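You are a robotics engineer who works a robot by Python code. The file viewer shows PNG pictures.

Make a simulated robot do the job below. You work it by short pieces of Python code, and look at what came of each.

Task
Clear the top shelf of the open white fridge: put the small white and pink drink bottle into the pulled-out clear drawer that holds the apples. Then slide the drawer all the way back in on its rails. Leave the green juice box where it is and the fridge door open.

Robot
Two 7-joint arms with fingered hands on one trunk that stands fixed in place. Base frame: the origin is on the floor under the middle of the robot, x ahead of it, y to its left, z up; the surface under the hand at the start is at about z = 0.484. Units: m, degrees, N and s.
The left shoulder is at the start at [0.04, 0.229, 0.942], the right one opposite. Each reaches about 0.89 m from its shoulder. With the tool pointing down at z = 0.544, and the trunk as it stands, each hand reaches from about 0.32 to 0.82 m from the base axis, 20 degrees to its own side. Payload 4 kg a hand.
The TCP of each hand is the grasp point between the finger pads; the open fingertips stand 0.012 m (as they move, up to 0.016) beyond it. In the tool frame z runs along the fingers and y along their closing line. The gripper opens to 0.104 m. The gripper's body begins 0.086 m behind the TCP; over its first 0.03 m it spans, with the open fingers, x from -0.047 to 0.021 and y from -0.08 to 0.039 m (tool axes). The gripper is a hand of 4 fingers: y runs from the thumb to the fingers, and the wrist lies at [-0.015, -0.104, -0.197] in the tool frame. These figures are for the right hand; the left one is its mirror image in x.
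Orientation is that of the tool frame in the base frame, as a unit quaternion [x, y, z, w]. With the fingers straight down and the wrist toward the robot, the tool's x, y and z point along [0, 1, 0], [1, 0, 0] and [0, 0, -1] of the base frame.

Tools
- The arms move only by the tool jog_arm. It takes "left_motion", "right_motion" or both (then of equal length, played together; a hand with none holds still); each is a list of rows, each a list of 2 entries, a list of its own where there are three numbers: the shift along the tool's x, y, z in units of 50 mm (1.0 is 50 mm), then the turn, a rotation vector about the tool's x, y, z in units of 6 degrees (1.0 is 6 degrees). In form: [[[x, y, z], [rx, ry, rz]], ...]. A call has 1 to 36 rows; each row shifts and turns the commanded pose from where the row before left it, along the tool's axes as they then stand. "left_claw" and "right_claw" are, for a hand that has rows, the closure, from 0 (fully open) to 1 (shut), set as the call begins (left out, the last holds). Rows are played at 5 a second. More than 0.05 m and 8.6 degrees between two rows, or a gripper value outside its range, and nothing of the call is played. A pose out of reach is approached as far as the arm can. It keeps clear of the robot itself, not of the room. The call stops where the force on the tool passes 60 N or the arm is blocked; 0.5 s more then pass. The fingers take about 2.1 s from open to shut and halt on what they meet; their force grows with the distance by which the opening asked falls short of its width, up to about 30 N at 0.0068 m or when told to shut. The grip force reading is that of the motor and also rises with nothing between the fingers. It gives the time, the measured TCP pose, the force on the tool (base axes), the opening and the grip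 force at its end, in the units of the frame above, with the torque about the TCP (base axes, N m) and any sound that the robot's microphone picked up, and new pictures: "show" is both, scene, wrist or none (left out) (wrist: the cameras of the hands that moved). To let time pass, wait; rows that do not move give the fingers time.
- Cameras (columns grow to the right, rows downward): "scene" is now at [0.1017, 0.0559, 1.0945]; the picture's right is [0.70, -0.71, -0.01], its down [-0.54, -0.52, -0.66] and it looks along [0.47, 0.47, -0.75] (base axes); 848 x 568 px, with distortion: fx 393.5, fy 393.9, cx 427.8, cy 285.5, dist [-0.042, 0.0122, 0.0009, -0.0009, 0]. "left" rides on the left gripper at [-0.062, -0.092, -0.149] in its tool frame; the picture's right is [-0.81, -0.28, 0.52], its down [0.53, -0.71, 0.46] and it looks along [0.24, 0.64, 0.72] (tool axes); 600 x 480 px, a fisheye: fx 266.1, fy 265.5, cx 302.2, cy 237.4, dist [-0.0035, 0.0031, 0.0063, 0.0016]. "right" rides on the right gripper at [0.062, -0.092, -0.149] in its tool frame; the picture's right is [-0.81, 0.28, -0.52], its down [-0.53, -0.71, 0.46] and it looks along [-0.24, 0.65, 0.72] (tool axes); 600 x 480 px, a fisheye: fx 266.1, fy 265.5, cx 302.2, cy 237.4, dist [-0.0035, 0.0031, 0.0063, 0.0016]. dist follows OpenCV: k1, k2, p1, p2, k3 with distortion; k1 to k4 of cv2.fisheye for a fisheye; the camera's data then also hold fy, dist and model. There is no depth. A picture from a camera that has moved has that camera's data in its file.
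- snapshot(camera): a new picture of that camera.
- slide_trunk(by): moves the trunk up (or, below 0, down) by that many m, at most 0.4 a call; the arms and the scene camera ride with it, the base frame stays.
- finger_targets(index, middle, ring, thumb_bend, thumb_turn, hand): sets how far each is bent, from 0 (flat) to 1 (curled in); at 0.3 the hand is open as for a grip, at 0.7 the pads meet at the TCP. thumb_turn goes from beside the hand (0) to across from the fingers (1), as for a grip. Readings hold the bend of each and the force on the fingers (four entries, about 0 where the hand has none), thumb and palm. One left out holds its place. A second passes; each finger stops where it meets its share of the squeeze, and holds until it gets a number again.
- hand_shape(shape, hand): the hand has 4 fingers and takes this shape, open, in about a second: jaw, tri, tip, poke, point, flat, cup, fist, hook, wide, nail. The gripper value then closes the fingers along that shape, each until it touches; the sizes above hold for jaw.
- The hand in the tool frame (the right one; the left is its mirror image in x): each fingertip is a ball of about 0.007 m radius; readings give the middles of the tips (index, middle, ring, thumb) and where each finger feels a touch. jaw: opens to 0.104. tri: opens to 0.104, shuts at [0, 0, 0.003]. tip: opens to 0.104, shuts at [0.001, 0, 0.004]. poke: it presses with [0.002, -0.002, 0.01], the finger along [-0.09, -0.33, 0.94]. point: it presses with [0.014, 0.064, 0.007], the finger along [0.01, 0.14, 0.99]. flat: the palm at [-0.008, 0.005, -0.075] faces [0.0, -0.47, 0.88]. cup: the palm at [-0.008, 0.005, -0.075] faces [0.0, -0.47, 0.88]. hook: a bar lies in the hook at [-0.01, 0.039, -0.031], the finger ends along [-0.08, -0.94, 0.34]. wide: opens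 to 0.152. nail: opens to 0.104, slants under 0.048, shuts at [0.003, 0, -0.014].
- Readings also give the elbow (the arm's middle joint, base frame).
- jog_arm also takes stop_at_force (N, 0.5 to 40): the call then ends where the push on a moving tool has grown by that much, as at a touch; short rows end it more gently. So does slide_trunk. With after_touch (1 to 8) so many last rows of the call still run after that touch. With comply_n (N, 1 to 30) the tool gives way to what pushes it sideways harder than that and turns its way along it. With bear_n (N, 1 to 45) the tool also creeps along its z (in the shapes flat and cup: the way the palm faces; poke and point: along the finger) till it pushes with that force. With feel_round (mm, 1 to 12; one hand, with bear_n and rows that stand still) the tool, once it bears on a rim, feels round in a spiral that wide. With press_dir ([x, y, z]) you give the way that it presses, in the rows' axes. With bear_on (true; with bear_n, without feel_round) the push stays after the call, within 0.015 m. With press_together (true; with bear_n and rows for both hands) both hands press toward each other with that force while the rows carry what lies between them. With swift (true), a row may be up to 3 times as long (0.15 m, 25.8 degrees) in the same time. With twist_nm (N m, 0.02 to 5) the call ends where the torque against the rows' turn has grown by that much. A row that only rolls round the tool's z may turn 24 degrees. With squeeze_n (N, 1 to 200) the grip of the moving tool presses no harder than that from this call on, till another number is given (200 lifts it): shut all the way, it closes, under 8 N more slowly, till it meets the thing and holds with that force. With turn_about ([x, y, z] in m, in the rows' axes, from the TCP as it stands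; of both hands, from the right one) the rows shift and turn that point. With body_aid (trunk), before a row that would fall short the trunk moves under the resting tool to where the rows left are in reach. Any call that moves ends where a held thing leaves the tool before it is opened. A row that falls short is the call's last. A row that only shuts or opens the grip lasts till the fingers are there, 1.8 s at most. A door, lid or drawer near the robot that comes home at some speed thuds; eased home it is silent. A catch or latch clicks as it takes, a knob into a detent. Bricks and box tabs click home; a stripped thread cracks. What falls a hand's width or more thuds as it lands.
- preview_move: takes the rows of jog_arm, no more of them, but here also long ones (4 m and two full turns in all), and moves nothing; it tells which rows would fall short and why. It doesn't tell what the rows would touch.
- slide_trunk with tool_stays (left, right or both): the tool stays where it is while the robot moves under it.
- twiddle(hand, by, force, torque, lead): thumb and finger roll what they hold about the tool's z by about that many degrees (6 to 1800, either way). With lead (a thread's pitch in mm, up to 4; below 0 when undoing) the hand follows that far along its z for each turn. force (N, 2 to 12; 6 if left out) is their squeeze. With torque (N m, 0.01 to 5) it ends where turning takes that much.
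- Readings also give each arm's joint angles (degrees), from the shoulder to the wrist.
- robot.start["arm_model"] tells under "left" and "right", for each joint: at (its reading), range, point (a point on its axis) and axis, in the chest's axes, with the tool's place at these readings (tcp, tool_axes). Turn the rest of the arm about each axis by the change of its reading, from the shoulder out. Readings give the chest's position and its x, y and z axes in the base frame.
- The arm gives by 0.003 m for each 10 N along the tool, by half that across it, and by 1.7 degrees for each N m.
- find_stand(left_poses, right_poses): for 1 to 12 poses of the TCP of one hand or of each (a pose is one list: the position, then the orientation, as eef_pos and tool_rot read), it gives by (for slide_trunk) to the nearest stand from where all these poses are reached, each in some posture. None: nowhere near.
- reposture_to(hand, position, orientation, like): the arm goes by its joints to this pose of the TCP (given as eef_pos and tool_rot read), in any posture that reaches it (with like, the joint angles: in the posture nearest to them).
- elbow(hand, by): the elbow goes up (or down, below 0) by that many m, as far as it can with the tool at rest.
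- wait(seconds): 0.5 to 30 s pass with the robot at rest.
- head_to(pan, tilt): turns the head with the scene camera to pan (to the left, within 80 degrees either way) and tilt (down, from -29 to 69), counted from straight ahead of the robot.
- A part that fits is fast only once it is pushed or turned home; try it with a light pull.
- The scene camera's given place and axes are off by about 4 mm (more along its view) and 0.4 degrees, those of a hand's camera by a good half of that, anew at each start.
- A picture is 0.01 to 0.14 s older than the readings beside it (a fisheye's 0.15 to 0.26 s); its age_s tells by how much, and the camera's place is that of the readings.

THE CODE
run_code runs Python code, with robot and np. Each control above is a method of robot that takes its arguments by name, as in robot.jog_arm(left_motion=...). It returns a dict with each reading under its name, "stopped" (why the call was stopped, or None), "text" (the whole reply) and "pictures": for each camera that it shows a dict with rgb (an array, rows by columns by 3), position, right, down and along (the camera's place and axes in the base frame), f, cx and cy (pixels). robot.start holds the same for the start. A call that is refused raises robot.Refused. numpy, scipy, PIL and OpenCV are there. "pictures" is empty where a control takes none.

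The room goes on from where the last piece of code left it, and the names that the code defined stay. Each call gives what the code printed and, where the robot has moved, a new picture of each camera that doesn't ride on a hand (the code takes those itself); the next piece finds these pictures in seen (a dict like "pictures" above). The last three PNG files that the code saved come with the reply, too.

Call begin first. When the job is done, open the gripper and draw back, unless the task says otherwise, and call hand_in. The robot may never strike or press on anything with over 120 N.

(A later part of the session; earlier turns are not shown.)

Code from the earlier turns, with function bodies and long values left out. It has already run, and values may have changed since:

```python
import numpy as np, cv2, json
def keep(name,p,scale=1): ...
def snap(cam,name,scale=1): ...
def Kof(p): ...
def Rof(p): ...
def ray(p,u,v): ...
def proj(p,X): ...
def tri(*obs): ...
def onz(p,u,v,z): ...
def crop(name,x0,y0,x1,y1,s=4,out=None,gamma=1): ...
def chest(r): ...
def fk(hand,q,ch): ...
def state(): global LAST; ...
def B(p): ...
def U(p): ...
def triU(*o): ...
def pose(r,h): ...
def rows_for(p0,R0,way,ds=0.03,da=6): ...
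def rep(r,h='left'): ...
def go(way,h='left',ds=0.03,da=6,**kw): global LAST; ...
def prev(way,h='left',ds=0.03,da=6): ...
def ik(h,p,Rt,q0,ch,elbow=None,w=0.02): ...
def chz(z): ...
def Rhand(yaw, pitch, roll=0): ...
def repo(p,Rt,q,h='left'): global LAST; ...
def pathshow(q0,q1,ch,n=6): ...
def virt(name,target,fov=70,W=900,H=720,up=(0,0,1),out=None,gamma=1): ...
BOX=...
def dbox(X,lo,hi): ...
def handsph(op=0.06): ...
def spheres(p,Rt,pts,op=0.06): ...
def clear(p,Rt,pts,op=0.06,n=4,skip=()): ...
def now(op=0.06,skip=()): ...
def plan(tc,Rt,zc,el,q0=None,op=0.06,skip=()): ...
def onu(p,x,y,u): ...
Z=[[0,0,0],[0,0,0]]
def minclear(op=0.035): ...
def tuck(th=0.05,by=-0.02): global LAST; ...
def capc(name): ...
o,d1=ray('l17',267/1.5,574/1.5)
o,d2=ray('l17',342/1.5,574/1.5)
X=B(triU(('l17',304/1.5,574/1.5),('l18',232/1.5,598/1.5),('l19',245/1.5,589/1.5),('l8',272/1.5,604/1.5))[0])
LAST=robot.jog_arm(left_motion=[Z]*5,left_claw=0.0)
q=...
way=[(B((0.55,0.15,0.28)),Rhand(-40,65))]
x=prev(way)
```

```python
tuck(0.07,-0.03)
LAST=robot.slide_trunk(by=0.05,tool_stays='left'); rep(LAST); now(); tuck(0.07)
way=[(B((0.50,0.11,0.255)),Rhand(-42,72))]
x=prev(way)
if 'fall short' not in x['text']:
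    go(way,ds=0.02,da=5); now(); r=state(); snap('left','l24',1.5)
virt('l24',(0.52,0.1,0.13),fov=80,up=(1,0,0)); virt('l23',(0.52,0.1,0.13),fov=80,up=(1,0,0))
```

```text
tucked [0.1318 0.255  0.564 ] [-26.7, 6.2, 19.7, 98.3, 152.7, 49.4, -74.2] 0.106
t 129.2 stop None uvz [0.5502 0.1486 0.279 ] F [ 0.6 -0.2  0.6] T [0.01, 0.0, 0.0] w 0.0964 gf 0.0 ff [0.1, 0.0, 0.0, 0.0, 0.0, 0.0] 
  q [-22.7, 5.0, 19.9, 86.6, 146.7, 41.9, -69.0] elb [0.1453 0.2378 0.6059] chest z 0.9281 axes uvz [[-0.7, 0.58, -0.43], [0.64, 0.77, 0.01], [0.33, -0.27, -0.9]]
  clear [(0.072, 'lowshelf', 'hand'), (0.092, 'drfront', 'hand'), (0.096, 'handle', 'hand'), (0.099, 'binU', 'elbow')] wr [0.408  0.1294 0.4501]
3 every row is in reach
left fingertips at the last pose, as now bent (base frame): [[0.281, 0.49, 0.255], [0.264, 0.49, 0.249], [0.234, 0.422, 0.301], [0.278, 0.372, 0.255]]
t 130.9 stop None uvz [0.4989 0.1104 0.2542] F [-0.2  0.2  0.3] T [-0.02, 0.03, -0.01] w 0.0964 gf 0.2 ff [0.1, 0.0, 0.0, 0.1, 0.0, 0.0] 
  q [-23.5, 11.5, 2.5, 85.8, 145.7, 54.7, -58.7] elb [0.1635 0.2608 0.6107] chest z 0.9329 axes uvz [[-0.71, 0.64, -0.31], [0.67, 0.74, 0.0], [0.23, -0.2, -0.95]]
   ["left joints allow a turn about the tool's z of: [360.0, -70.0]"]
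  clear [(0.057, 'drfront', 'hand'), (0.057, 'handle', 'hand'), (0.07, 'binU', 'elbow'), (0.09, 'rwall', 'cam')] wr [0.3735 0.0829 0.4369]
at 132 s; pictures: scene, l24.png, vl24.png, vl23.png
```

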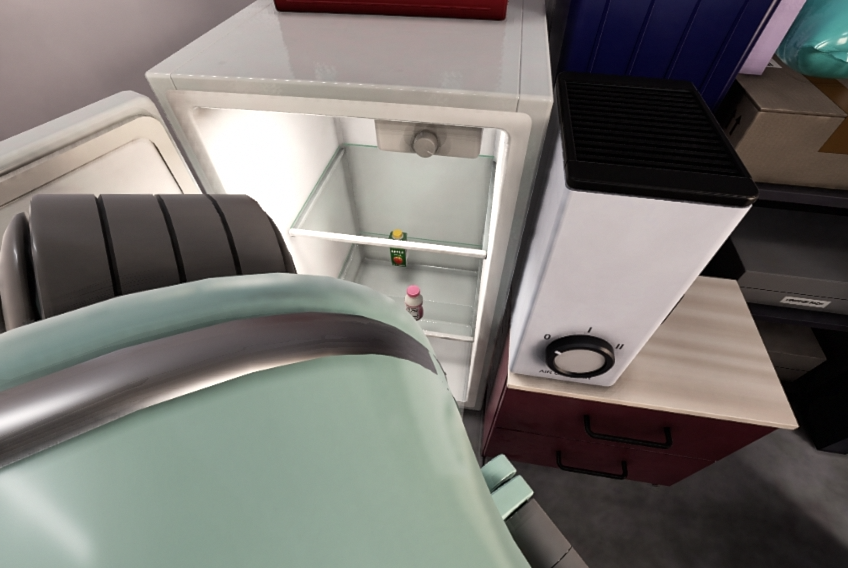

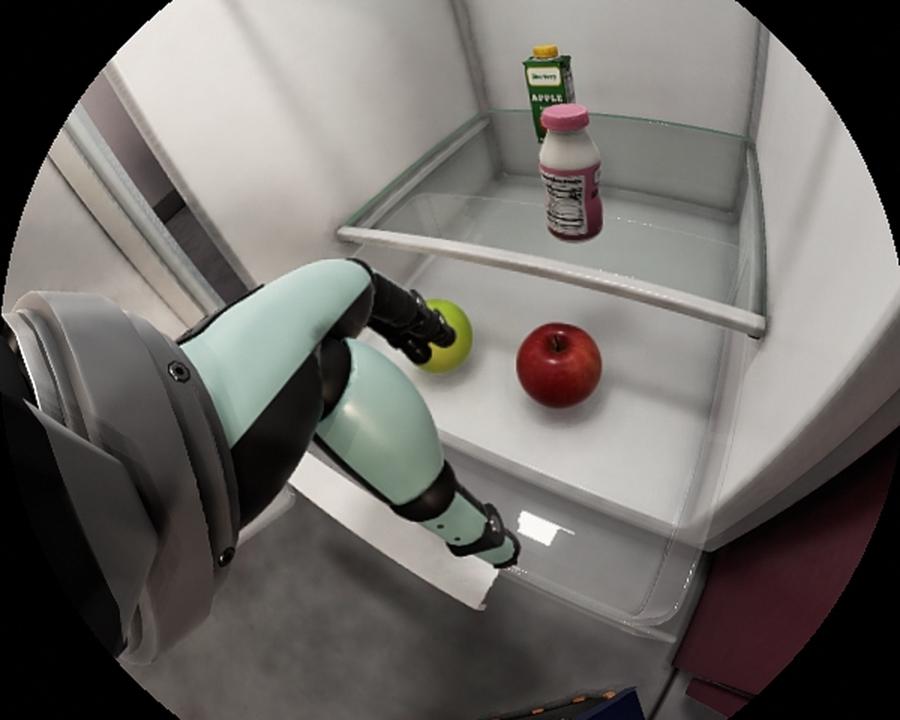

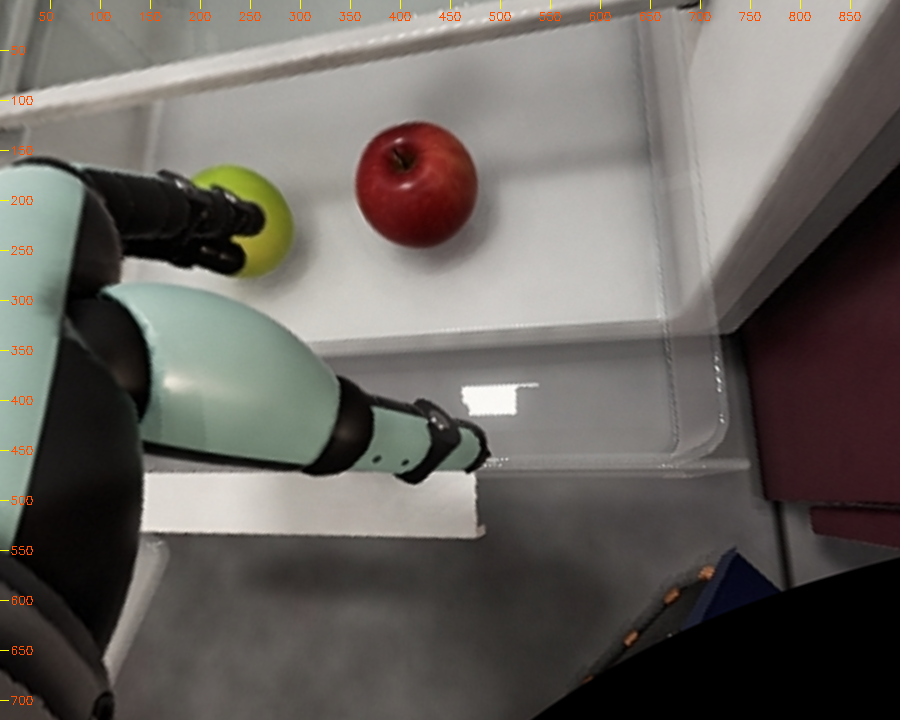

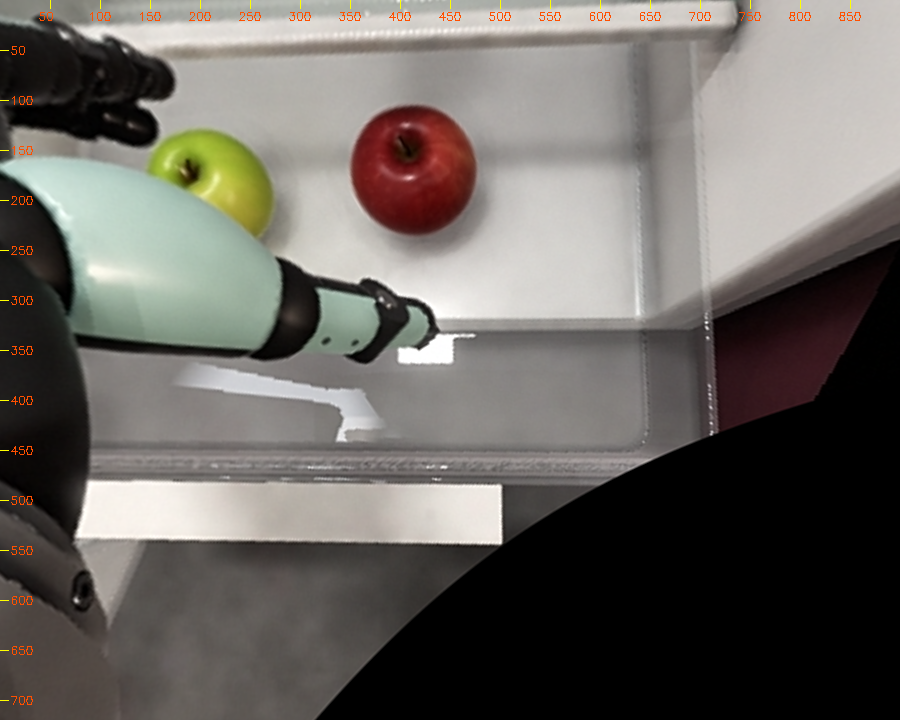

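```python
k=1/1.5
print('handle RF',triU(('vl24',477,538),('vl23',501,544)),triU(('vl24',477,538),('vl23',501,544),('wl5',542,463),('wl6',442,496)))
print('handle RB',triU(('vl24',476,474),('vl23',501,486)))
print('floor FR',triU(('vl24',678,450),('vl23',646,448)))
print('red',triU(('vl24',417,185),('vl23',413,170),('l21',358*k,593*k),('l17',304*k,574*k)))
print('cap',triU(('l24',565*k,111*k),('l23',617*k,204*k),('l22',629*k,334*k),('l21',573*k,440*k),('l20',545*k,374*k)))
print('shelf FR',triU(('l24',765*k,322*k),('l23',776*k,450*k),('l22',692*k,584*k),('l21',560*k,706*k)))
print('fridge floor FR',triU(('vl24',668,320),('vl23',643,318)))
for z in [0.16,0.176,0.19]: print(z,U(onz('vl24',600,458,z)),U(onz('vl24',600,472,z)),U(onz('vl23',600,455,z)),U(onz('vl23',600,483,z)))
virt('l24',(0.71,0.13,0.27),fov=30,W=600,H=600,out='wl24');virt('l22',(0.71,0.13,0.27),fov=35,W=600,H=600,out='wl22');virt('l21',(0.71,0.13,0.27),fov=35,W=600,H=600,out='wl21')
```

```text
handle RF (array([0.4305, 0.0738, 0.195 ]), [0.0005, 0.0005]) (array([0.4335, 0.0711, 0.2089]), [0.0023, 0.003, 0.005, 0.0058])
handle RB (array([0.4556, 0.0738, 0.1956]), [0.0007, 0.0007])
floor FR (array([ 0.4691, -0.0194,  0.1015]), [0.0013, 0.0013])
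red (array([0.6395, 0.1237, 0.1206]), [0.0003, 0.0015, 0.0009, 0.0004])
cap (array([0.7128, 0.1316, 0.3206]), [0.0004, 0.0011, 0.0004, 0.0011, 0.0002])
shelf FR (array([ 0.6691, -0.0327,  0.2105]), [0.0012, 0.0007, 0.0011, 0.0005])
fridge floor FR (array([ 0.5539, -0.0281,  0.0708]), [0.001, 0.001])
0.16 [0.4629 0.0233 0.16  ] [0.4566 0.0238 0.16  ] [0.4677 0.0219 0.16  ] [0.4537 0.0223 0.16  ]
0.176 [0.462  0.0241 0.176 ] [0.4561 0.0245 0.176 ] [0.4687 0.0253 0.176 ] [0.4555 0.0257 0.176 ]
0.19 [0.4611 0.0247 0.19  ] [0.4557 0.025  0.19  ] [0.4695 0.0283 0.19  ] [0.4571 0.0287 0.19  ]
at 132 s; pictures: wl24.png, wl22.png, wl21.png
```

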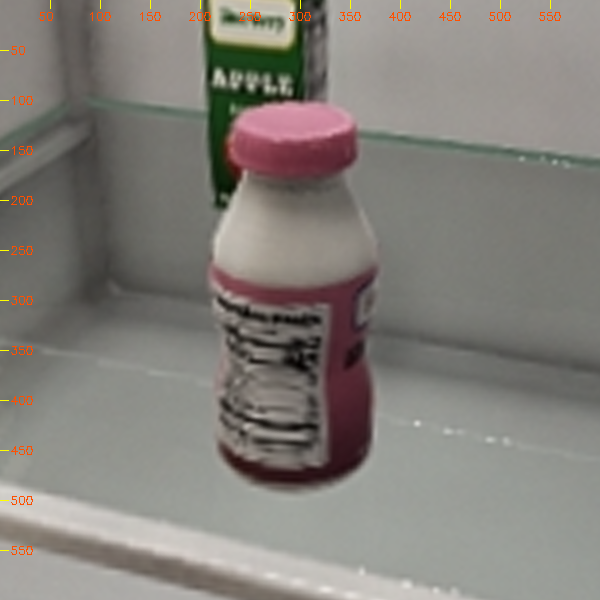

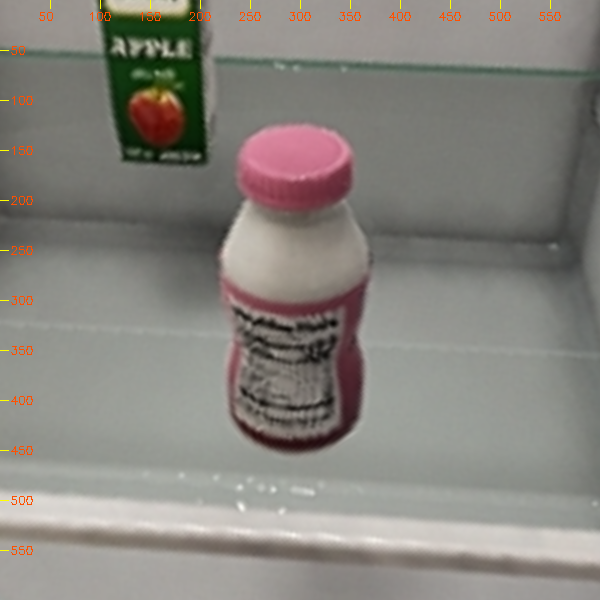

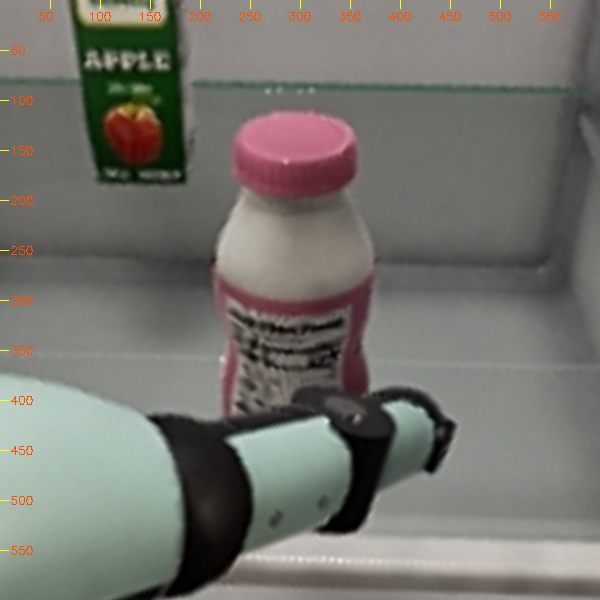

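```python
BOX['drfront']=([0.452,-0.035,0.07],[0.47,0.38,0.20]); BOX['handle']=([0.43,0.072,0.17],[0.46,0.275,0.197]); BOX['drfloor']=([0.452,-0.03,0.07],[0.8,0.37,0.095])
BOX['shelf']=([0.655,-0.03,0.512],[1.0,0.38,0.538])
q0=LAST['left_joint angles']
for ya,pi in [(-40,70),(-50,70),(-50,78),(-35,78),(-60,78)]:
    print(ya,pi)
    for zc in [0.95,1.0]:
        for ev in [0.22,0.3]:
            plan((0.713,0.132,0.278),Rhand(ya,pi),zc,(0.3,ev,0.62),q0)
    plan((0.545,0.06,0.15),Rhand(ya,pi),0.9,(0.2,0.22,0.56),q0,op=0.042)
```

```text
-40 70
(0.713, 0.132, 0.278) 0.95 [  7.  24.   6.  46. 157.  39. -69.] 0.0 el [0.34 0.18 0.64] wr [0.58 0.1  0.46] [(0.034, 'lowshelf', 'hand'), (0.042, 'shelf', 'wrist'), (0.06, 'rwall', 'cam'), (0.062, 'binU', 'elbow')]
(0.713, 0.132, 0.278) 0.95 [  7.  28.  -5.  46. 163.  41. -61.] 0.0 el [0.35 0.2  0.65] wr [0.58 0.1  0.46] [(0.034, 'lowshelf', 'hand'), (0.042, 'binU', 'elbow'), (0.042, 'shelf', 'wrist'), (0.06, 'rwall', 'cam')]
(0.713, 0.132, 0.278) 1.0 [ 23.  24. -11.  11. 143.  23. -41.] 0.075 el [0.39 0.12 0.72] wr [0.58 0.11 0.46] [(0.04, 'lowshelf', 'hand'), (0.042, 'shelf', 'cam'), (0.061, 'rwall', 'cam'), (0.105, 'binU', 'elbow')]
(0.713, 0.132, 0.278) 1.0 [ 23.  24. -11.  11. 144.  23. -41.] 0.075 el [0.39 0.12 0.72] wr [0.58 0.11 0.46] [(0.04, 'lowshelf', 'hand'), (0.042, 'shelf', 'cam'), (0.061, 'rwall', 'cam'), (0.105, 'binU', 'elbow')]
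(0.545, 0.06, 0.15) 0.9 [ -3.  10.  -3.  51. 136.  45. -42.] 0.0 el [0.24 0.17 0.56] wr [0.42 0.03 0.33] [(0.014, 'drfront', 'hand'), (0.024, 'red', 'hand'), (0.027, 'handle', 'hand'), (0.03, 'rwall', 'cam')]
-50 70
(0.713, 0.132, 0.278) 0.95 [  4.  24.   8.  48. 162.  32. -80.] 0.0 el [0.33 0.2  0.64] wr [0.58 0.13 0.46] [(0.034, 'lowshelf', 'hand'), (0.044, 'shelf', 'wrist'), (0.052, 'binU', 'elbow'), (0.07, 'rwall', 'cam')]
(0.713, 0.132, 0.278) 0.95 [  4.  27.   1.  48. 164.  33. -75.] 0.0 el [0.34 0.21 0.65] wr [0.58 0.13 0.46] [(0.034, 'lowshelf', 'hand'), (0.039, 'binU', 'elbow'), (0.044, 'shelf', 'wrist'), (0.07, 'rwall', 'cam')]
(0.713, 0.132, 0.278) 1.0 [ 22.  24.   4.  11. 126.  14. -46.] 0.054 el [0.39 0.13 0.72] wr [0.58 0.13 0.46] [(0.038, 'lowshelf', 'hand'), (0.044, 'shelf', 'wrist'), (0.07, 'rwall', 'cam'), (0.094, 'binU', 'elbow')]
(0.713, 0.132, 0.278) 1.0 [ 22.  24.   4.  11. 126.  14. -46.] 0.054 el [0.39 0.13 0.72] wr [0.58 0.13 0.46] [(0.038, 'lowshelf', 'hand'), (0.044, 'shelf', 'wrist'), (0.07, 'rwall', 'cam'), (0.094, 'binU', 'elbow')]
(0.545, 0.06, 0.15) 0.9 [ -5.  11.  -1.  53. 134.  37. -49.] 0.0 el [0.24 0.18 0.56] wr [0.41 0.06 0.33] [(0.012, 'drfront', 'hand'), (0.024, 'red', 'hand'), (0.026, 'handle', 'hand'), (0.034, 'drfloor', 'hand')]
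-50 78
(0.713, 0.132, 0.278) 0.95 [  8.  25.   7.  46. 163.  40. -87.] 0.0 el [0.35 0.18 0.65] wr [0.6  0.11 0.47] [(0.025, 'shelf', 'wrist'), (0.037, 'lowshelf', 'hand'), (0.053, 'rwall', 'cam'), (0.059, 'binU', 'elbow')]
(0.713, 0.132, 0.278) 0.95 [  8.  25.   5.  46. 164.  40. -86.] 0.0 el [0.35 0.19 0.65] wr [0.6  0.11 0.47] [(0.025, 'shelf', 'wrist'), (0.037, 'lowshelf', 'hand'), (0.053, 'rwall', 'cam'), (0.056, 'binU', 'elbow')]
(0.713, 0.132, 0.278) 1.0 [ 24.  25. -11.  11. 153.  22. -63.] 0.079 el [0.4  0.12 0.73] wr [0.59 0.11 0.47] [(0.026, 'shelf', 'wrist'), (0.043, 'lowshelf', 'hand'), (0.054, 'rwall', 'cam'), (0.101, 'knob', 'elbow')]
(0.713, 0.132, 0.278) 1.0 [ 24.  25. -11.  11. 153.  22. -63.] 0.079 el [0.4  0.12 0.73] wr [0.59 0.11 0.47] [(0.026, 'shelf', 'wrist'), (0.043, 'lowshelf', 'hand'), (0.054, 'rwall', 'cam'), (0.101, 'knob', 'elbow')]
(0.545, 0.06, 0.15) 0.9 [ -3.  11.  -2.  53. 142.  45. -61.] 0.0 el [0.25 0.17 0.56] wr [0.43 0.04 0.34] [(0.018, 'drfront', 'hand'), (0.024, 'red', 'hand'), (0.027, 'rwall', 'cam'), (0.036, 'handle', 'hand')]
-35 78
(0.713, 0.132, 0.278) 0.95 [ 14.  24.   4.  41. 159.  49. -72.] 0.0 el [0.36 0.16 0.65] wr [0.61 0.08 0.47] [(0.017, 'shelf', 'wrist'), (0.037, 'lowshelf', 'hand'), (0.043, 'rwall', 'cam'), (0.075, 'binU', 'elbow')]
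(0.713, 0.132, 0.278) 0.95 [ 14.  26.  -3.  41. 164.  50. -68.] 0.0 el [0.37 0.17 0.66] wr [0.61 0.08 0.47] [(0.017, 'shelf', 'wrist'), (0.037, 'lowshelf', 'hand'), (0.043, 'rwall', 'cam'), (0.064, 'binU', 'elbow')]
(0.713, 0.132, 0.278) 1.0 [ 27.  23. -11.  11. 156.  33. -55.] 0.155 el [0.4  0.11 0.73] wr [0.6  0.08 0.48] [(0.019, 'shelf', 'wrist'), (0.045, 'rwall', 'cam'), (0.049, 'lowshelf', 'hand'), (0.096, 'knob', 'elbow')]
(0.713, 0.132, 0.278) 1.0 [ 27.  23. -11.  11. 156.  33. -55.] 0.155 el [0.4  0.11 0.73] wr [0.6  0.08 0.48] [(0.019, 'shelf', 'wrist'), (0.045, 'rwall', 'cam'), (0.049, 'lowshelf', 'hand'), (0.096, 'knob', 'elbow')]
(0.545, 0.06, 0.15) 0.9 [  2.  10.  -3.  49. 144.  54. -50.] 0.0 el [0.26 0.15 0.56] wr [0.44 0.01 0.34] [(0.003, 'rwall', 'cam'), (0.024, 'drfront', 'hand'), (0.025, 'red', 'hand'), (0.031, 'purifier', 'cam')]
-60 78
(0.713, 0.132, 0.278) 0.95 [   8.   18.   26.   47.  164.   31. -115.] 0.0 el [0.33 0.17 0.64] wr [0.59 0.13 0.47] [(0.027, 'shelf', 'wrist'), (0.037, 'lowshelf', 'hand'), (0.063, 'rwall', 'cam'), (0.084, 'binU', 'elbow')]
(0.713, 0.132, 0.278) 0.95 [   8.   18.   26.   47.  164.   31. -115.] 0.0 el [0.33 0.17 0.64] wr [0.59 0.13 0.47] [(0.027, 'shelf', 'wrist'), (0.037, 'lowshelf', 'hand'), (0.063, 'rwall', 'cam'), (0.084, 'binU', 'elbow')]
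(0.713, 0.132, 0.278) 1.0 [ 23.  25.   3.  11. 144.  13. -76.] 0.06 el [0.4  0.13 0.72] wr [0.59 0.13 0.47] [(0.027, 'shelf', 'wrist'), (0.042, 'lowshelf', 'hand'), (0.063, 'rwall', 'cam'), (0.093, 'binU', 'elbow')]
(0.713, 0.132, 0.278) 1.0 [ 23.  25.   3.  11. 144.  13. -76.] 0.06 el [0.4  0.13 0.72] wr [0.59 0.13 0.47] [(0.027, 'shelf', 'wrist'), (0.042, 'lowshelf', 'hand'), (0.063, 'rwall', 'cam'), (0.093, 'binU', 'elbow')]
(0.545, 0.06, 0.15) 0.9 [ -5.  12.  -0.  55. 142.  37. -69.] 0.0 el [0.24 0.18 0.56] wr [0.43 0.06 0.34] [(0.016, 'drfront', 'hand'), (0.023, 'red', 'hand'), (0.031, 'handle', 'hand'), (0.037, 'drfloor', 'hand')]
at 132 s; pictures: none, as the robot has not moved
```

```python
RG=Rhand(-42,70)
way=[(B((0.57,0.15,0.295)),RG)]
prev(way); go(way,ds=0.02); now(); tuck(0.07)
LAST=robot.slide_trunk(by=0.025,tool_stays='left'); rep(LAST); now(); tuck(0.07)
way=[(B((0.661,0.179,0.29)),RG)]
x=prev(way)
if 'fall short' not in x['text']:
    go(way,ds=0.015); now(); tuck(0.05); r=state(); snap('left','l25',1.5)
    print(proj('l25',B((0.713,0.132,0.321)))*1.5)
```

```text
3 every row is in reach
left fingertips at the last pose, as now bent (base frame): [[0.303, 0.567, 0.295], [0.287, 0.567, 0.288], [0.254, 0.5, 0.339], [0.3, 0.449, 0.294]]
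t 136.2 stop None uvz [0.5701 0.1498 0.295 ] F [-0.1 -0.5  0.3] T [0.0, 0.04, 0.01] w 0.0964 gf 0.0 ff [0.0, 0.0, 0.1, 0.1, 0.0, 0.1] 
  q [-23.6, 19.8, 7.4, 88.4, 157.4, 53.5, -64.8] elb [0.2022 0.2884 0.6235] chest z 0.9329 axes uvz [[-0.7, 0.63, -0.34], [0.67, 0.74, -0.0], [0.25, -0.23, -0.94]]
   ["left joints allow a turn about the tool's z of: [360.0, -250.0]"]
  clear [(0.024, 'binU', 'elbow'), (0.071, 'lowshelf', 'hand'), (0.084, 'rwall', 'cam'), (0.101, 'drfront', 'hand')] wr [0.4403 0.1271 0.4753]
  tucked [0.1711 0.2502 0.6071] [-21.3, 9.9, 18.1, 88.4, 155.1, 49.0, -77.7] 0.076
t 138.7 stop None uvz [0.5698 0.1499 0.294 ] F [ 0.4 -0.2  0.4] T [0.01, -0.01, 0.0] w 0.0964 gf 0.1 ff [0.0, 0.0, 0.0, 0.0, 0.0, 0.0] 
  q [-19.1, 9.6, 17.8, 81.9, 152.0, 45.0, -74.8] elb [0.1785 0.2396 0.6308] chest z 0.9564 axes uvz [[-0.7, 0.63, -0.34], [0.67, 0.74, -0.0], [0.25, -0.23, -0.94]]
  clear [(0.07, 'lowshelf', 'hand'), (0.077, 'binU', 'elbow'), (0.084, 'rwall', 'cam'), (0.1, 'drfront', 'hand')] wr [0.4401 0.1273 0.4743]
4 every row is in reach
left fingertips at the last pose, as now bent (base frame): [[0.347, 0.652, 0.29], [0.33, 0.652, 0.283], [0.298, 0.585, 0.334], [0.344, 0.534, 0.289]]
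t 141.2 stop None uvz [0.6603 0.1789 0.2896] F [ 0.  -0.1  0.2] T [0.0, 0.02, 0.02] w 0.0964 gf 0.1 ff [0.1, 0.0, 0.1, 0.0, 0.0, 0.0] 
  q [-8.9, 19.7, 17.8, 65.2, 160.6, 39.1, -78.2] elb [0.2635 0.2374 0.6368] chest z 0.9564 axes uvz [[-0.7, 0.63, -0.34], [0.67, 0.74, -0.01], [0.25, -0.24, -0.94]]
   ["left joints allow a turn about the tool's z of: [100.0, -90.0]"]
  clear [(0.045, 'binU', 'elbow'), (0.045, 'lowshelf', 'hand'), (0.054, 'shelf', 'cam'), (0.107, 'door', 'fore')] wr [0.5306 0.1575 0.4701]
  tucked [0.2457 0.1798 0.6187] [-3.1, 9.0, 36.6, 65.0, 157.7, 34.2, -99.0] 0.107
[[598.84850758 336.15540267]]
at 144 s; pictures: scene, l25.png
```

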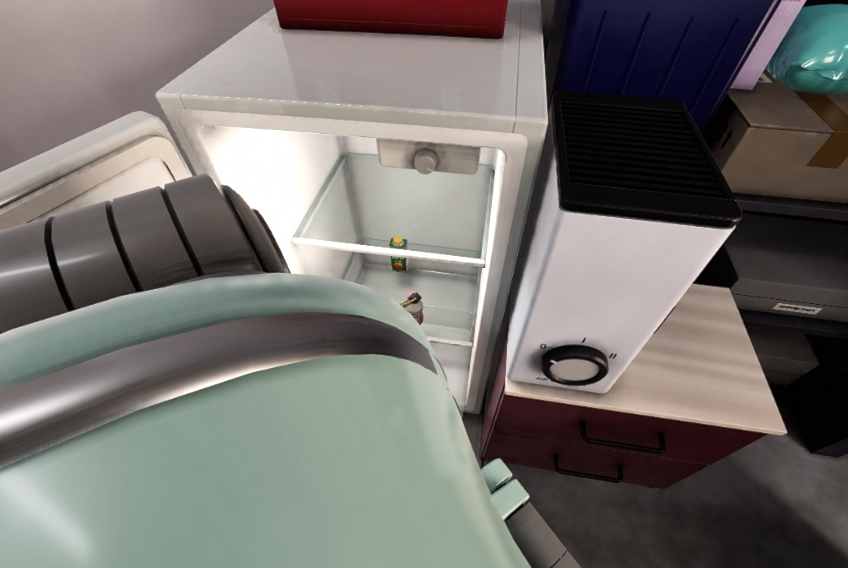

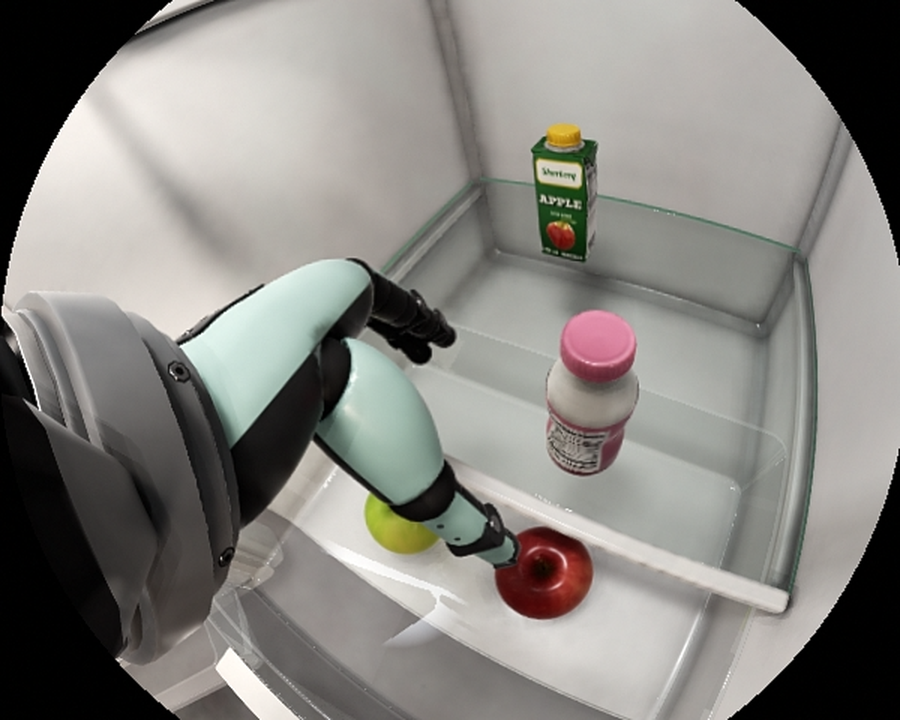

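```python
way=[(B((0.70,0.148,0.288)),RG),(B((0.714,0.135,0.283)),RG),(B((0.714,0.135,0.274)),RG)]
x=prev(way,ds=0.008)
if 'fall short' not in x['text']:
    go(way,ds=0.008,stop_at_force=4); now(); r=state(); rep(r); snap('left','l26',1.5)
    print(proj('l26',B((0.713,0.132,0.321)))*1.5, r['left_fingertips'])
```

```text
12 every row is in reach
left fingertips at the last pose, as now bent (base frame): [[0.415, 0.658, 0.275], [0.398, 0.658, 0.268], [0.366, 0.59, 0.319], [0.412, 0.54, 0.274]]
t 150.2 stop None uvz [0.7119 0.1349 0.2749] F [ 0.7  0.1 -0.2] T [0.01, -0.01, -0.04] w 0.0964 gf 0.1 ff [0.0, 0.0, 0.1, 0.0, 0.1, 0.0] 
  q [10.3, 12.7, 35.3, 46.1, 145.3, 30.0, -90.3] elb [0.3161 0.1402 0.6346] chest z 0.9568 axes uvz [[-0.7, 0.63, -0.34], [0.67, 0.74, -0.0], [0.25, -0.23, -0.94]]
   ["left joints allow a turn about the tool's z of: [70.0, -40.0]"]
  clear [(0.031, 'lowshelf', 'hand'), (0.044, 'shelf', 'wrist'), (0.064, 'rwall', 'cam'), (0.107, 'red', 'hand')] wr [0.5823 0.1121 0.4552]
t 151.0 stop None uvz [0.7119 0.1348 0.2747] F [0.1 0.4 0.2] T [-0.02, 0.01, -0.02] w 0.0964 gf 0.0 ff [0.0, 0.0, 0.1, 0.0, 0.0, 0.0] 
  q [10.3, 12.7, 35.3, 46.0, 145.2, 30.0, -90.2] elb [0.3161 0.1402 0.6346] chest z 0.9568 axes uvz [[-0.7, 0.63, -0.34], [0.67, 0.74, -0.0], [0.25, -0.23, -0.94]]
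[[439.54491239 375.91471378]] [[-0.0087, 0.0574, 0.0021], [0.0093, 0.059, 0.0043], [0.0247, -0.0069, -0.0558], [0.0003, -0.0599, 0.0007]]
at 152 s; pictures: scene, l26.png
```

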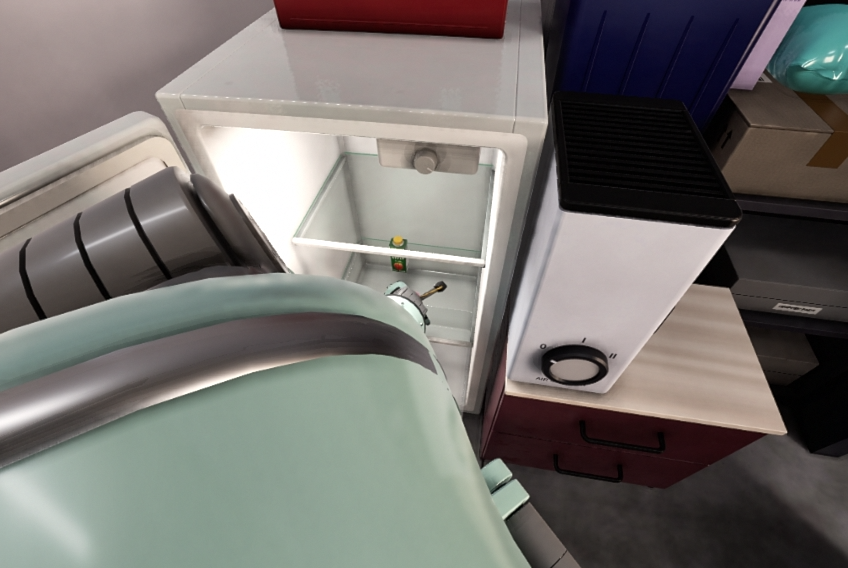

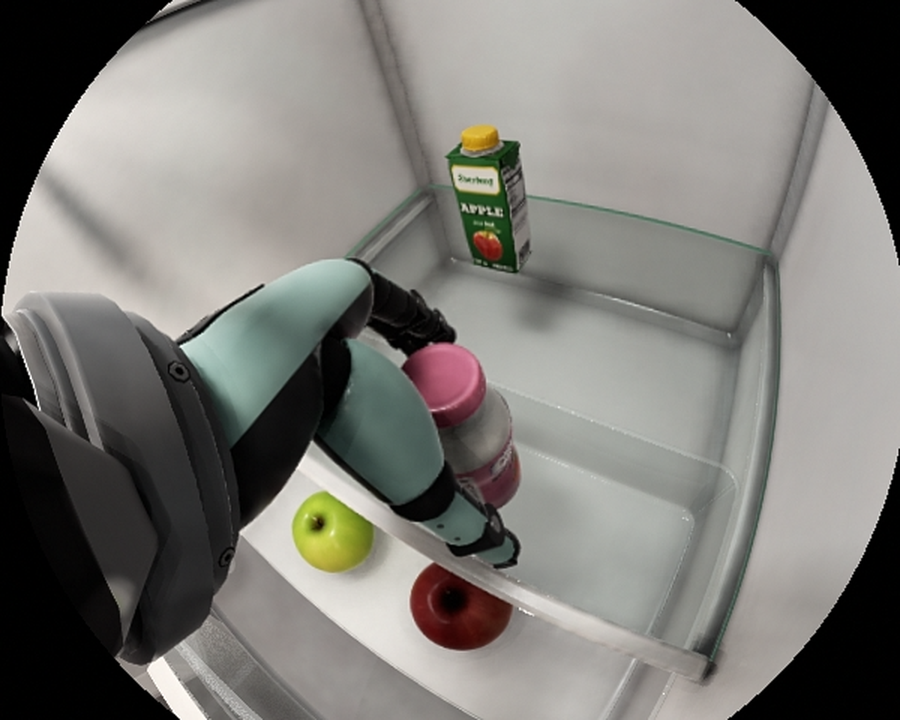

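```python
LAST=robot.jog_arm(left_motion=[Z]*12,left_claw=1.0,squeeze_n=7); rep(LAST)
r=state(); rep(r); print(r['left_fingertips'],r['left_bend'])
snap('left','l27',1.5)
ff=r['left_finger forces']
if ff[0]>1 and ff[1]>1 and ff[4]>3:
    p,Rt=pose(LAST,'left')
    go([(p+B((-0.003,0,0.018)),Rt)],ds=0.006); now(0.035); r=robot.wait(seconds=1); LAST=r; rep(r); print(r['left_fingertips'])
    snap('left','l28',1.5)
```

```text
t 158.1 stop None uvz [0.7119 0.1348 0.2745] F [-0.6  0.7  0. ] T [-0.01, 0.03, 0.01] w 0.0361 gf 5.4 ff [2.8, 1.6, 0.1, 0.0, 5.0, 0.0] 
  q [10.3, 12.7, 35.3, 46.0, 145.2, 30.0, -90.2] elb [0.3161 0.1402 0.6346] chest z 0.9568 axes uvz [[-0.7, 0.63, -0.34], [0.67, 0.74, -0.0], [0.25, -0.23, -0.94]]
   ["left joints allow a turn about the tool's z of: [70.0, -40.0]"]
t 158.6 stop None uvz [0.7119 0.1348 0.2745] F [ 0.2 -0.5  0.6] T [0.0, -0.02, 0.03] w 0.0361 gf 4.9 ff [2.8, 1.7, 0.0, 0.0, 4.8, 0.1] 
  q [10.3, 12.7, 35.3, 46.0, 145.2, 30.0, -90.2] elb [0.3161 0.1402 0.6346] chest z 0.9568 axes uvz [[-0.7, 0.63, -0.34], [0.67, 0.74, -0.0], [0.25, -0.23, -0.94]]
[[-0.0082, 0.0223, 0.0041], [0.0087, 0.0225, 0.0042], [0.0247, -0.0053, -0.064], [0.0006, -0.03, 0.003]] [0.58, 0.59, 1.0, 0.55, 1.0]
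t 159.9 stop None uvz [0.7099 0.1346 0.2933] F [-0.5 -0.5 -1.3] T [0.02, 0.02, -0.01] w 0.0347 gf 7.0 ff [3.7, 2.7, 0.0, 0.0, 6.6, 0.0] 
  q [8.1, 10.7, 36.7, 54.0, 149.4, 33.9, -96.3] elb [0.297  0.1431 0.6313] chest z 0.9582 axes uvz [[-0.7, 0.63, -0.34], [0.67, 0.74, -0.0], [0.25, -0.23, -0.94]]
   ["left joints allow a turn about the tool's z of: [80.0, -60.0]"]
  clear [(0.032, 'shelf', 'cam'), (0.049, 'lowshelf', 'hand'), (0.064, 'rwall', 'cam'), (0.12, 'binU', 'elbow')] wr [0.5803 0.1118 0.4736]
t 160.9 stop None uvz [0.71   0.1347 0.2933] F [-0.2 -0.1 -1.1] T [0.05, 0.03, -0.01] w 0.0347 gf 7.2 ff [3.7, 2.6, 0.0, 0.0, 6.7, 0.1] 
  q [8.1, 10.7, 36.7, 54.0, 149.4, 33.9, -96.2] elb [0.297  0.1431 0.6313] chest z 0.9582 axes uvz [[-0.7, 0.63, -0.34], [0.67, 0.74, -0.0], [0.25, -0.23, -0.94]]
[[-0.0087, 0.0222, 0.0042], [0.0087, 0.0225, 0.0042], [0.0252, -0.0045, -0.0656], [0.0003, -0.0286, 0.0038]]
at 161 s; pictures: scene, l27.png, l28.png
```

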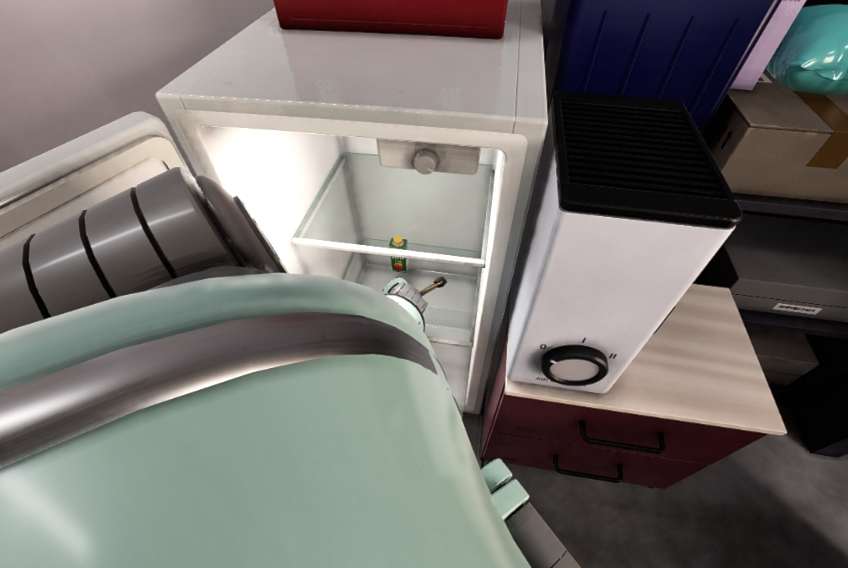

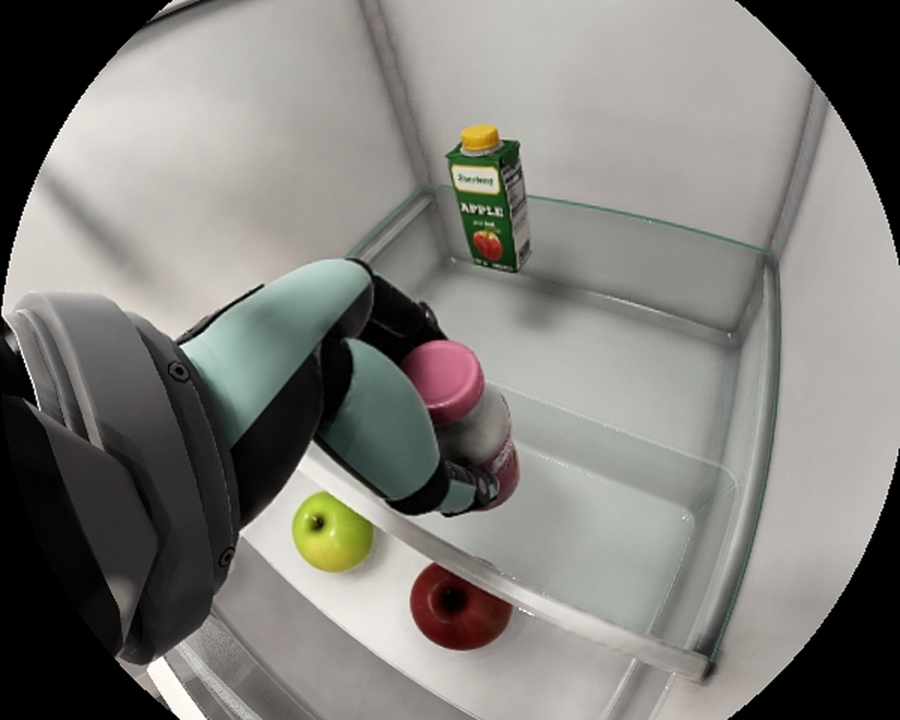

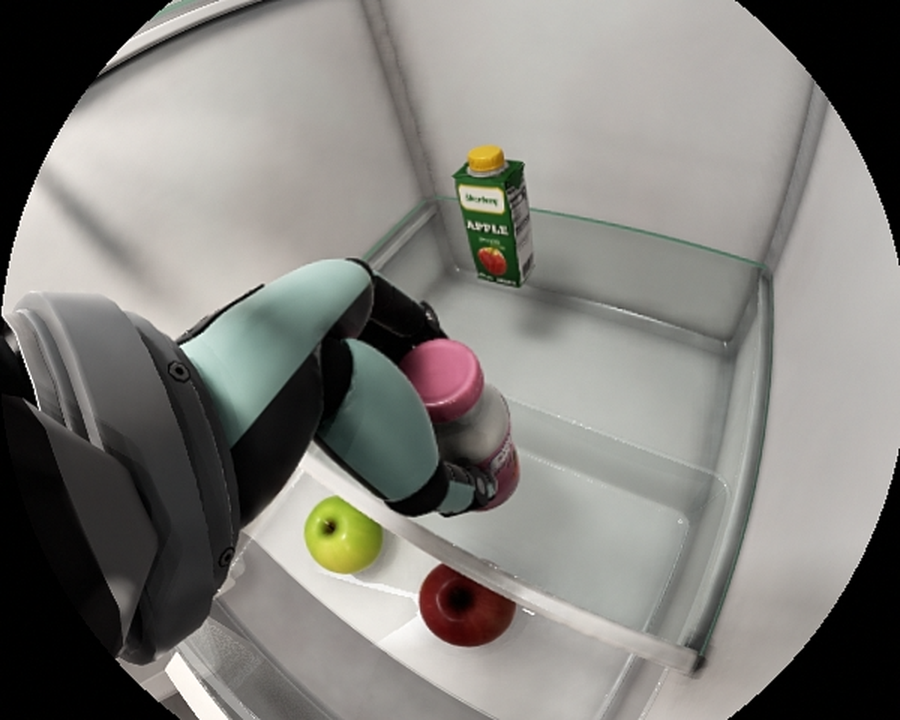

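```python
go([(B((0.62,0.115,0.293)),RG)],ds=0.015); now(0.035); tuck(0.06)
go([(B((0.55,0.078,0.285)),RG)],ds=0.015); now(0.035); tuck(0.06)
go([(B((0.548,0.074,0.245)),RG)],ds=0.012); now(0.035)
LAST=robot.slide_trunk(by=-0.05); rep(LAST); now(0.035)
r=state(); snap('left','l29',1.5); print(r['left_fingertips'])
```

```text
t 162.9 stop None uvz [0.6195 0.115  0.2916] F [-0.6  0.3 -0.3] T [-0.01, 0.01, 0.0] w 0.0347 gf 6.8 ff [3.7, 2.7, 0.1, 0.0, 6.7, 0.1] 
  q [-3.7, -1.0, 35.6, 73.7, 146.4, 38.1, -94.4] elb [0.1984 0.1379 0.6129] chest z 0.9582 axes uvz [[-0.7, 0.63, -0.34], [0.67, 0.74, 0.01], [0.26, -0.22, -0.94]]
   ["left joints allow a turn about the tool's z of: [170.0, 0.0]"]
  clear [(0.044, 'rwall', 'cam'), (0.054, 'lowshelf', 'hand'), (0.085, 'shelf', 'cam'), (0.104, 'purifier', 'cam')] wr [0.4886 0.0914 0.4709]
t 164.5 stop None uvz [0.5505 0.0795 0.2878] F [-0.6 -0.1 -1.4] T [0.0, 0.02, 0.0] w 0.034 gf 7.4 ff [4.3, 2.7, 0.0, 0.0, 6.8, 0.0] 
  q [-13.8, 0.8, 17.5, 81.1, 142.2, 47.0, -74.4] elb [0.1615 0.1827 0.6202] chest z 0.9582 axes uvz [[-0.7, 0.63, -0.34], [0.67, 0.74, -0.0], [0.25, -0.23, -0.94]]
   ["left joints allow a turn about the tool's z of: [360.0, -10.0]"]
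  clear [(0.036, 'rwall', 'cam'), (0.07, 'purifier', 'cam'), (0.088, 'lowshelf', 'hand'), (0.094, 'drfront', 'hand')] wr [0.4206 0.0573 0.468 ]
t 165.7 stop None uvz [0.5467 0.0728 0.2431] F [-0.2 -0.8 -1.4] T [0.01, 0.02, 0.0] w 0.0338 gf 6.9 ff [4.2, 3.4, 0.0, 0.0, 6.9, 0.1] 
  q [-9.3, 0.9, 17.5, 68.2, 135.0, 40.8, -66.0] elb [0.1811 0.1653 0.6122] chest z 0.9582 axes uvz [[-0.7, 0.63, -0.34], [0.67, 0.74, -0.01], [0.25, -0.23, -0.94]]
   ["left joints allow a turn about the tool's z of: [360.0, -10.0]"]
  clear [(0.036, 'rwall', 'cam'), (0.058, 'drfront', 'hand'), (0.063, 'purifier', 'cam'), (0.07, 'lowshelf', 'hand')] wr [0.417  0.0508 0.4236]
t 166.9 stop None uvz [0.5479 0.0717 0.1922] F [ 0.7 -0.4 -1.2] T [0.01, 0.01, 0.01] w 0.0338 gf 6.8 ff [4.2, 3.4, 0.0, 0.1, 6.9, 0.0] 
  q [-9.4, 0.9, 17.3, 68.5, 135.1, 41.1, -66.0] elb [0.1811 0.1633 0.5637] chest z 0.906 axes uvz [[-0.7, 0.63, -0.34], [0.67, 0.74, -0.01], [0.25, -0.23, -0.94]]
  clear [(0.034, 'rwall', 'cam'), (0.038, 'drfront', 'hand'), (0.046, 'red', 'hand'), (0.053, 'handle', 'hand')] wr [0.4182 0.0498 0.3727]
[[-0.0085, 0.0223, 0.0043], [0.0074, 0.0201, 0.0036], [0.0248, -0.0038, -0.0655], [0.0009, -0.0301, 0.0031]]
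at 167 s; pictures: scene, l29.png
```

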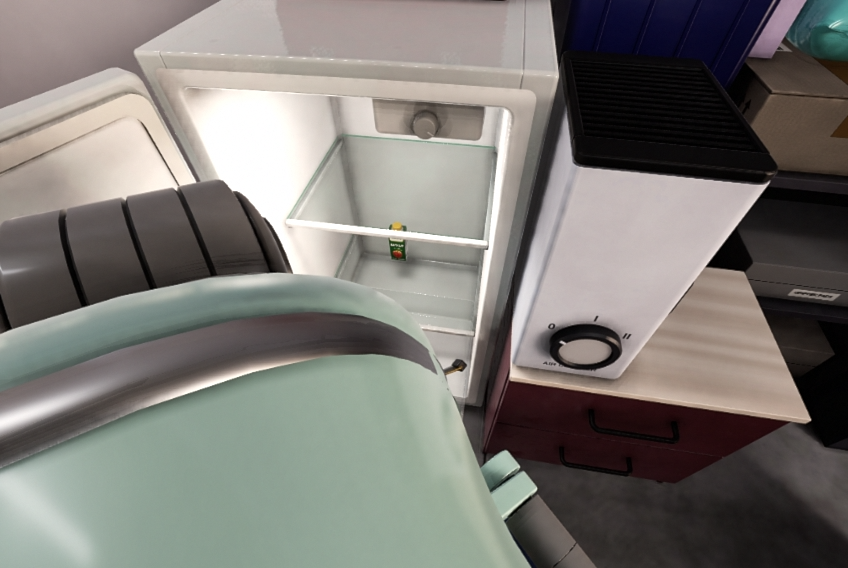

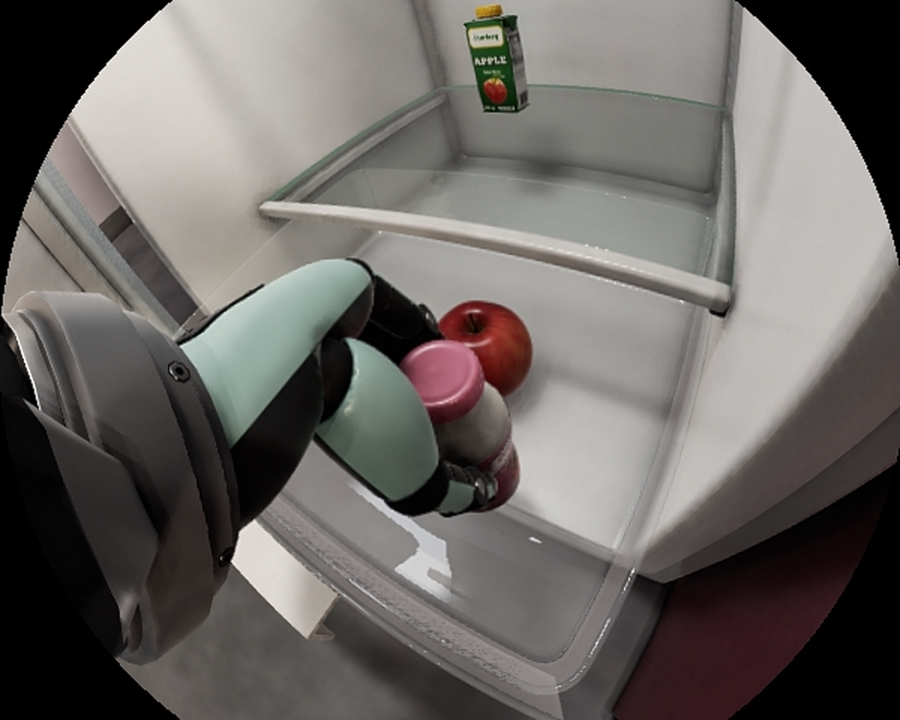

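```python
go([(B((0.55,0.074,0.165)),RG)],ds=0.004,stop_at_force=3)
if not LAST['stopped']:
    go([(B((0.55,0.074,0.128)),RG)],ds=0.002,stop_at_force=2.5)
r=robot.wait(seconds=1); LAST=r; rep(r); now(0.035); print(r['left_fingertips'])
snap('left','l30',1.5)
```

```text
t 169.3 stop None uvz [0.5498 0.0743 0.1661] F [ 0.   0.4 -1.3] T [0.0, -0.02, -0.05] w 0.034 gf 6.9 ff [4.3, 2.4, 0.1, 0.0, 6.7, 0.0] 
  q [-5.7, 2.0, 17.4, 58.1, 128.3, 36.6, -57.9] elb [0.199  0.1502 0.5579] chest z 0.906 axes uvz [[-0.7, 0.63, -0.34], [0.67, 0.75, 0.0], [0.26, -0.23, -0.94]]
   ["left joints allow a turn about the tool's z of: [130.0, -30.0]"]
t 172.8 stop stopped in row 15 (left hand): the force on the tool changed by as much as was asked; the commanded pose now lies on the row's line, as far along as the tool got uvz [0.5504 0.0731 0.1419] F [-0.1  1.3  0.1] T [0.0, 0.03, 0.0] w 0.0325 gf 6.6 ff [4.1, 2.6, 0.0, 0.0, 6.7, 0.0] 
  q [-1.6, 3.3, 16.8, 47.7, 121.1, 33.4, -48.7] elb [0.2237 0.1392 0.5627] chest z 0.9059 axes uvz [[-0.7, 0.63, -0.34], [0.67, 0.75, 0.0], [0.26, -0.23, -0.94]]
   ["left joints allow a turn about the tool's z of: [80.0, -80.0]", "stopped in row 15 (left hand): the force on the tool changed by as much as was asked; the commanded pose now lies on the row's line, as far along as the tool got"]
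t 173.8 stop None uvz [0.5507 0.073  0.1419] F [-0.1  0.1 -1.9] T [0.02, -0.02, -0.01] w 0.0335 gf 7.0 ff [4.4, 2.6, 0.1, 0.0, 6.9, 0.1] 
  q [-1.5, 3.3, 16.8, 47.6, 121.0, 33.3, -48.6] elb [0.2236 0.1397 0.5637] chest z 0.906 axes uvz [[-0.7, 0.63, -0.34], [0.67, 0.75, 0.0], [0.26, -0.23, -0.94]]
  clear [(0.013, 'drfront', 'hand'), (0.017, 'red', 'hand'), (0.019, 'handle', 'hand'), (0.025, 'drfloor', 'hand')] wr [0.42   0.0497 0.3214]
[[-0.0081, 0.0217, 0.0039], [0.0086, 0.0214, 0.0041], [0.0248, -0.0038, -0.0655], [0.0001, -0.0302, 0.0027]]
at 174 s; pictures: scene, l30.png
```

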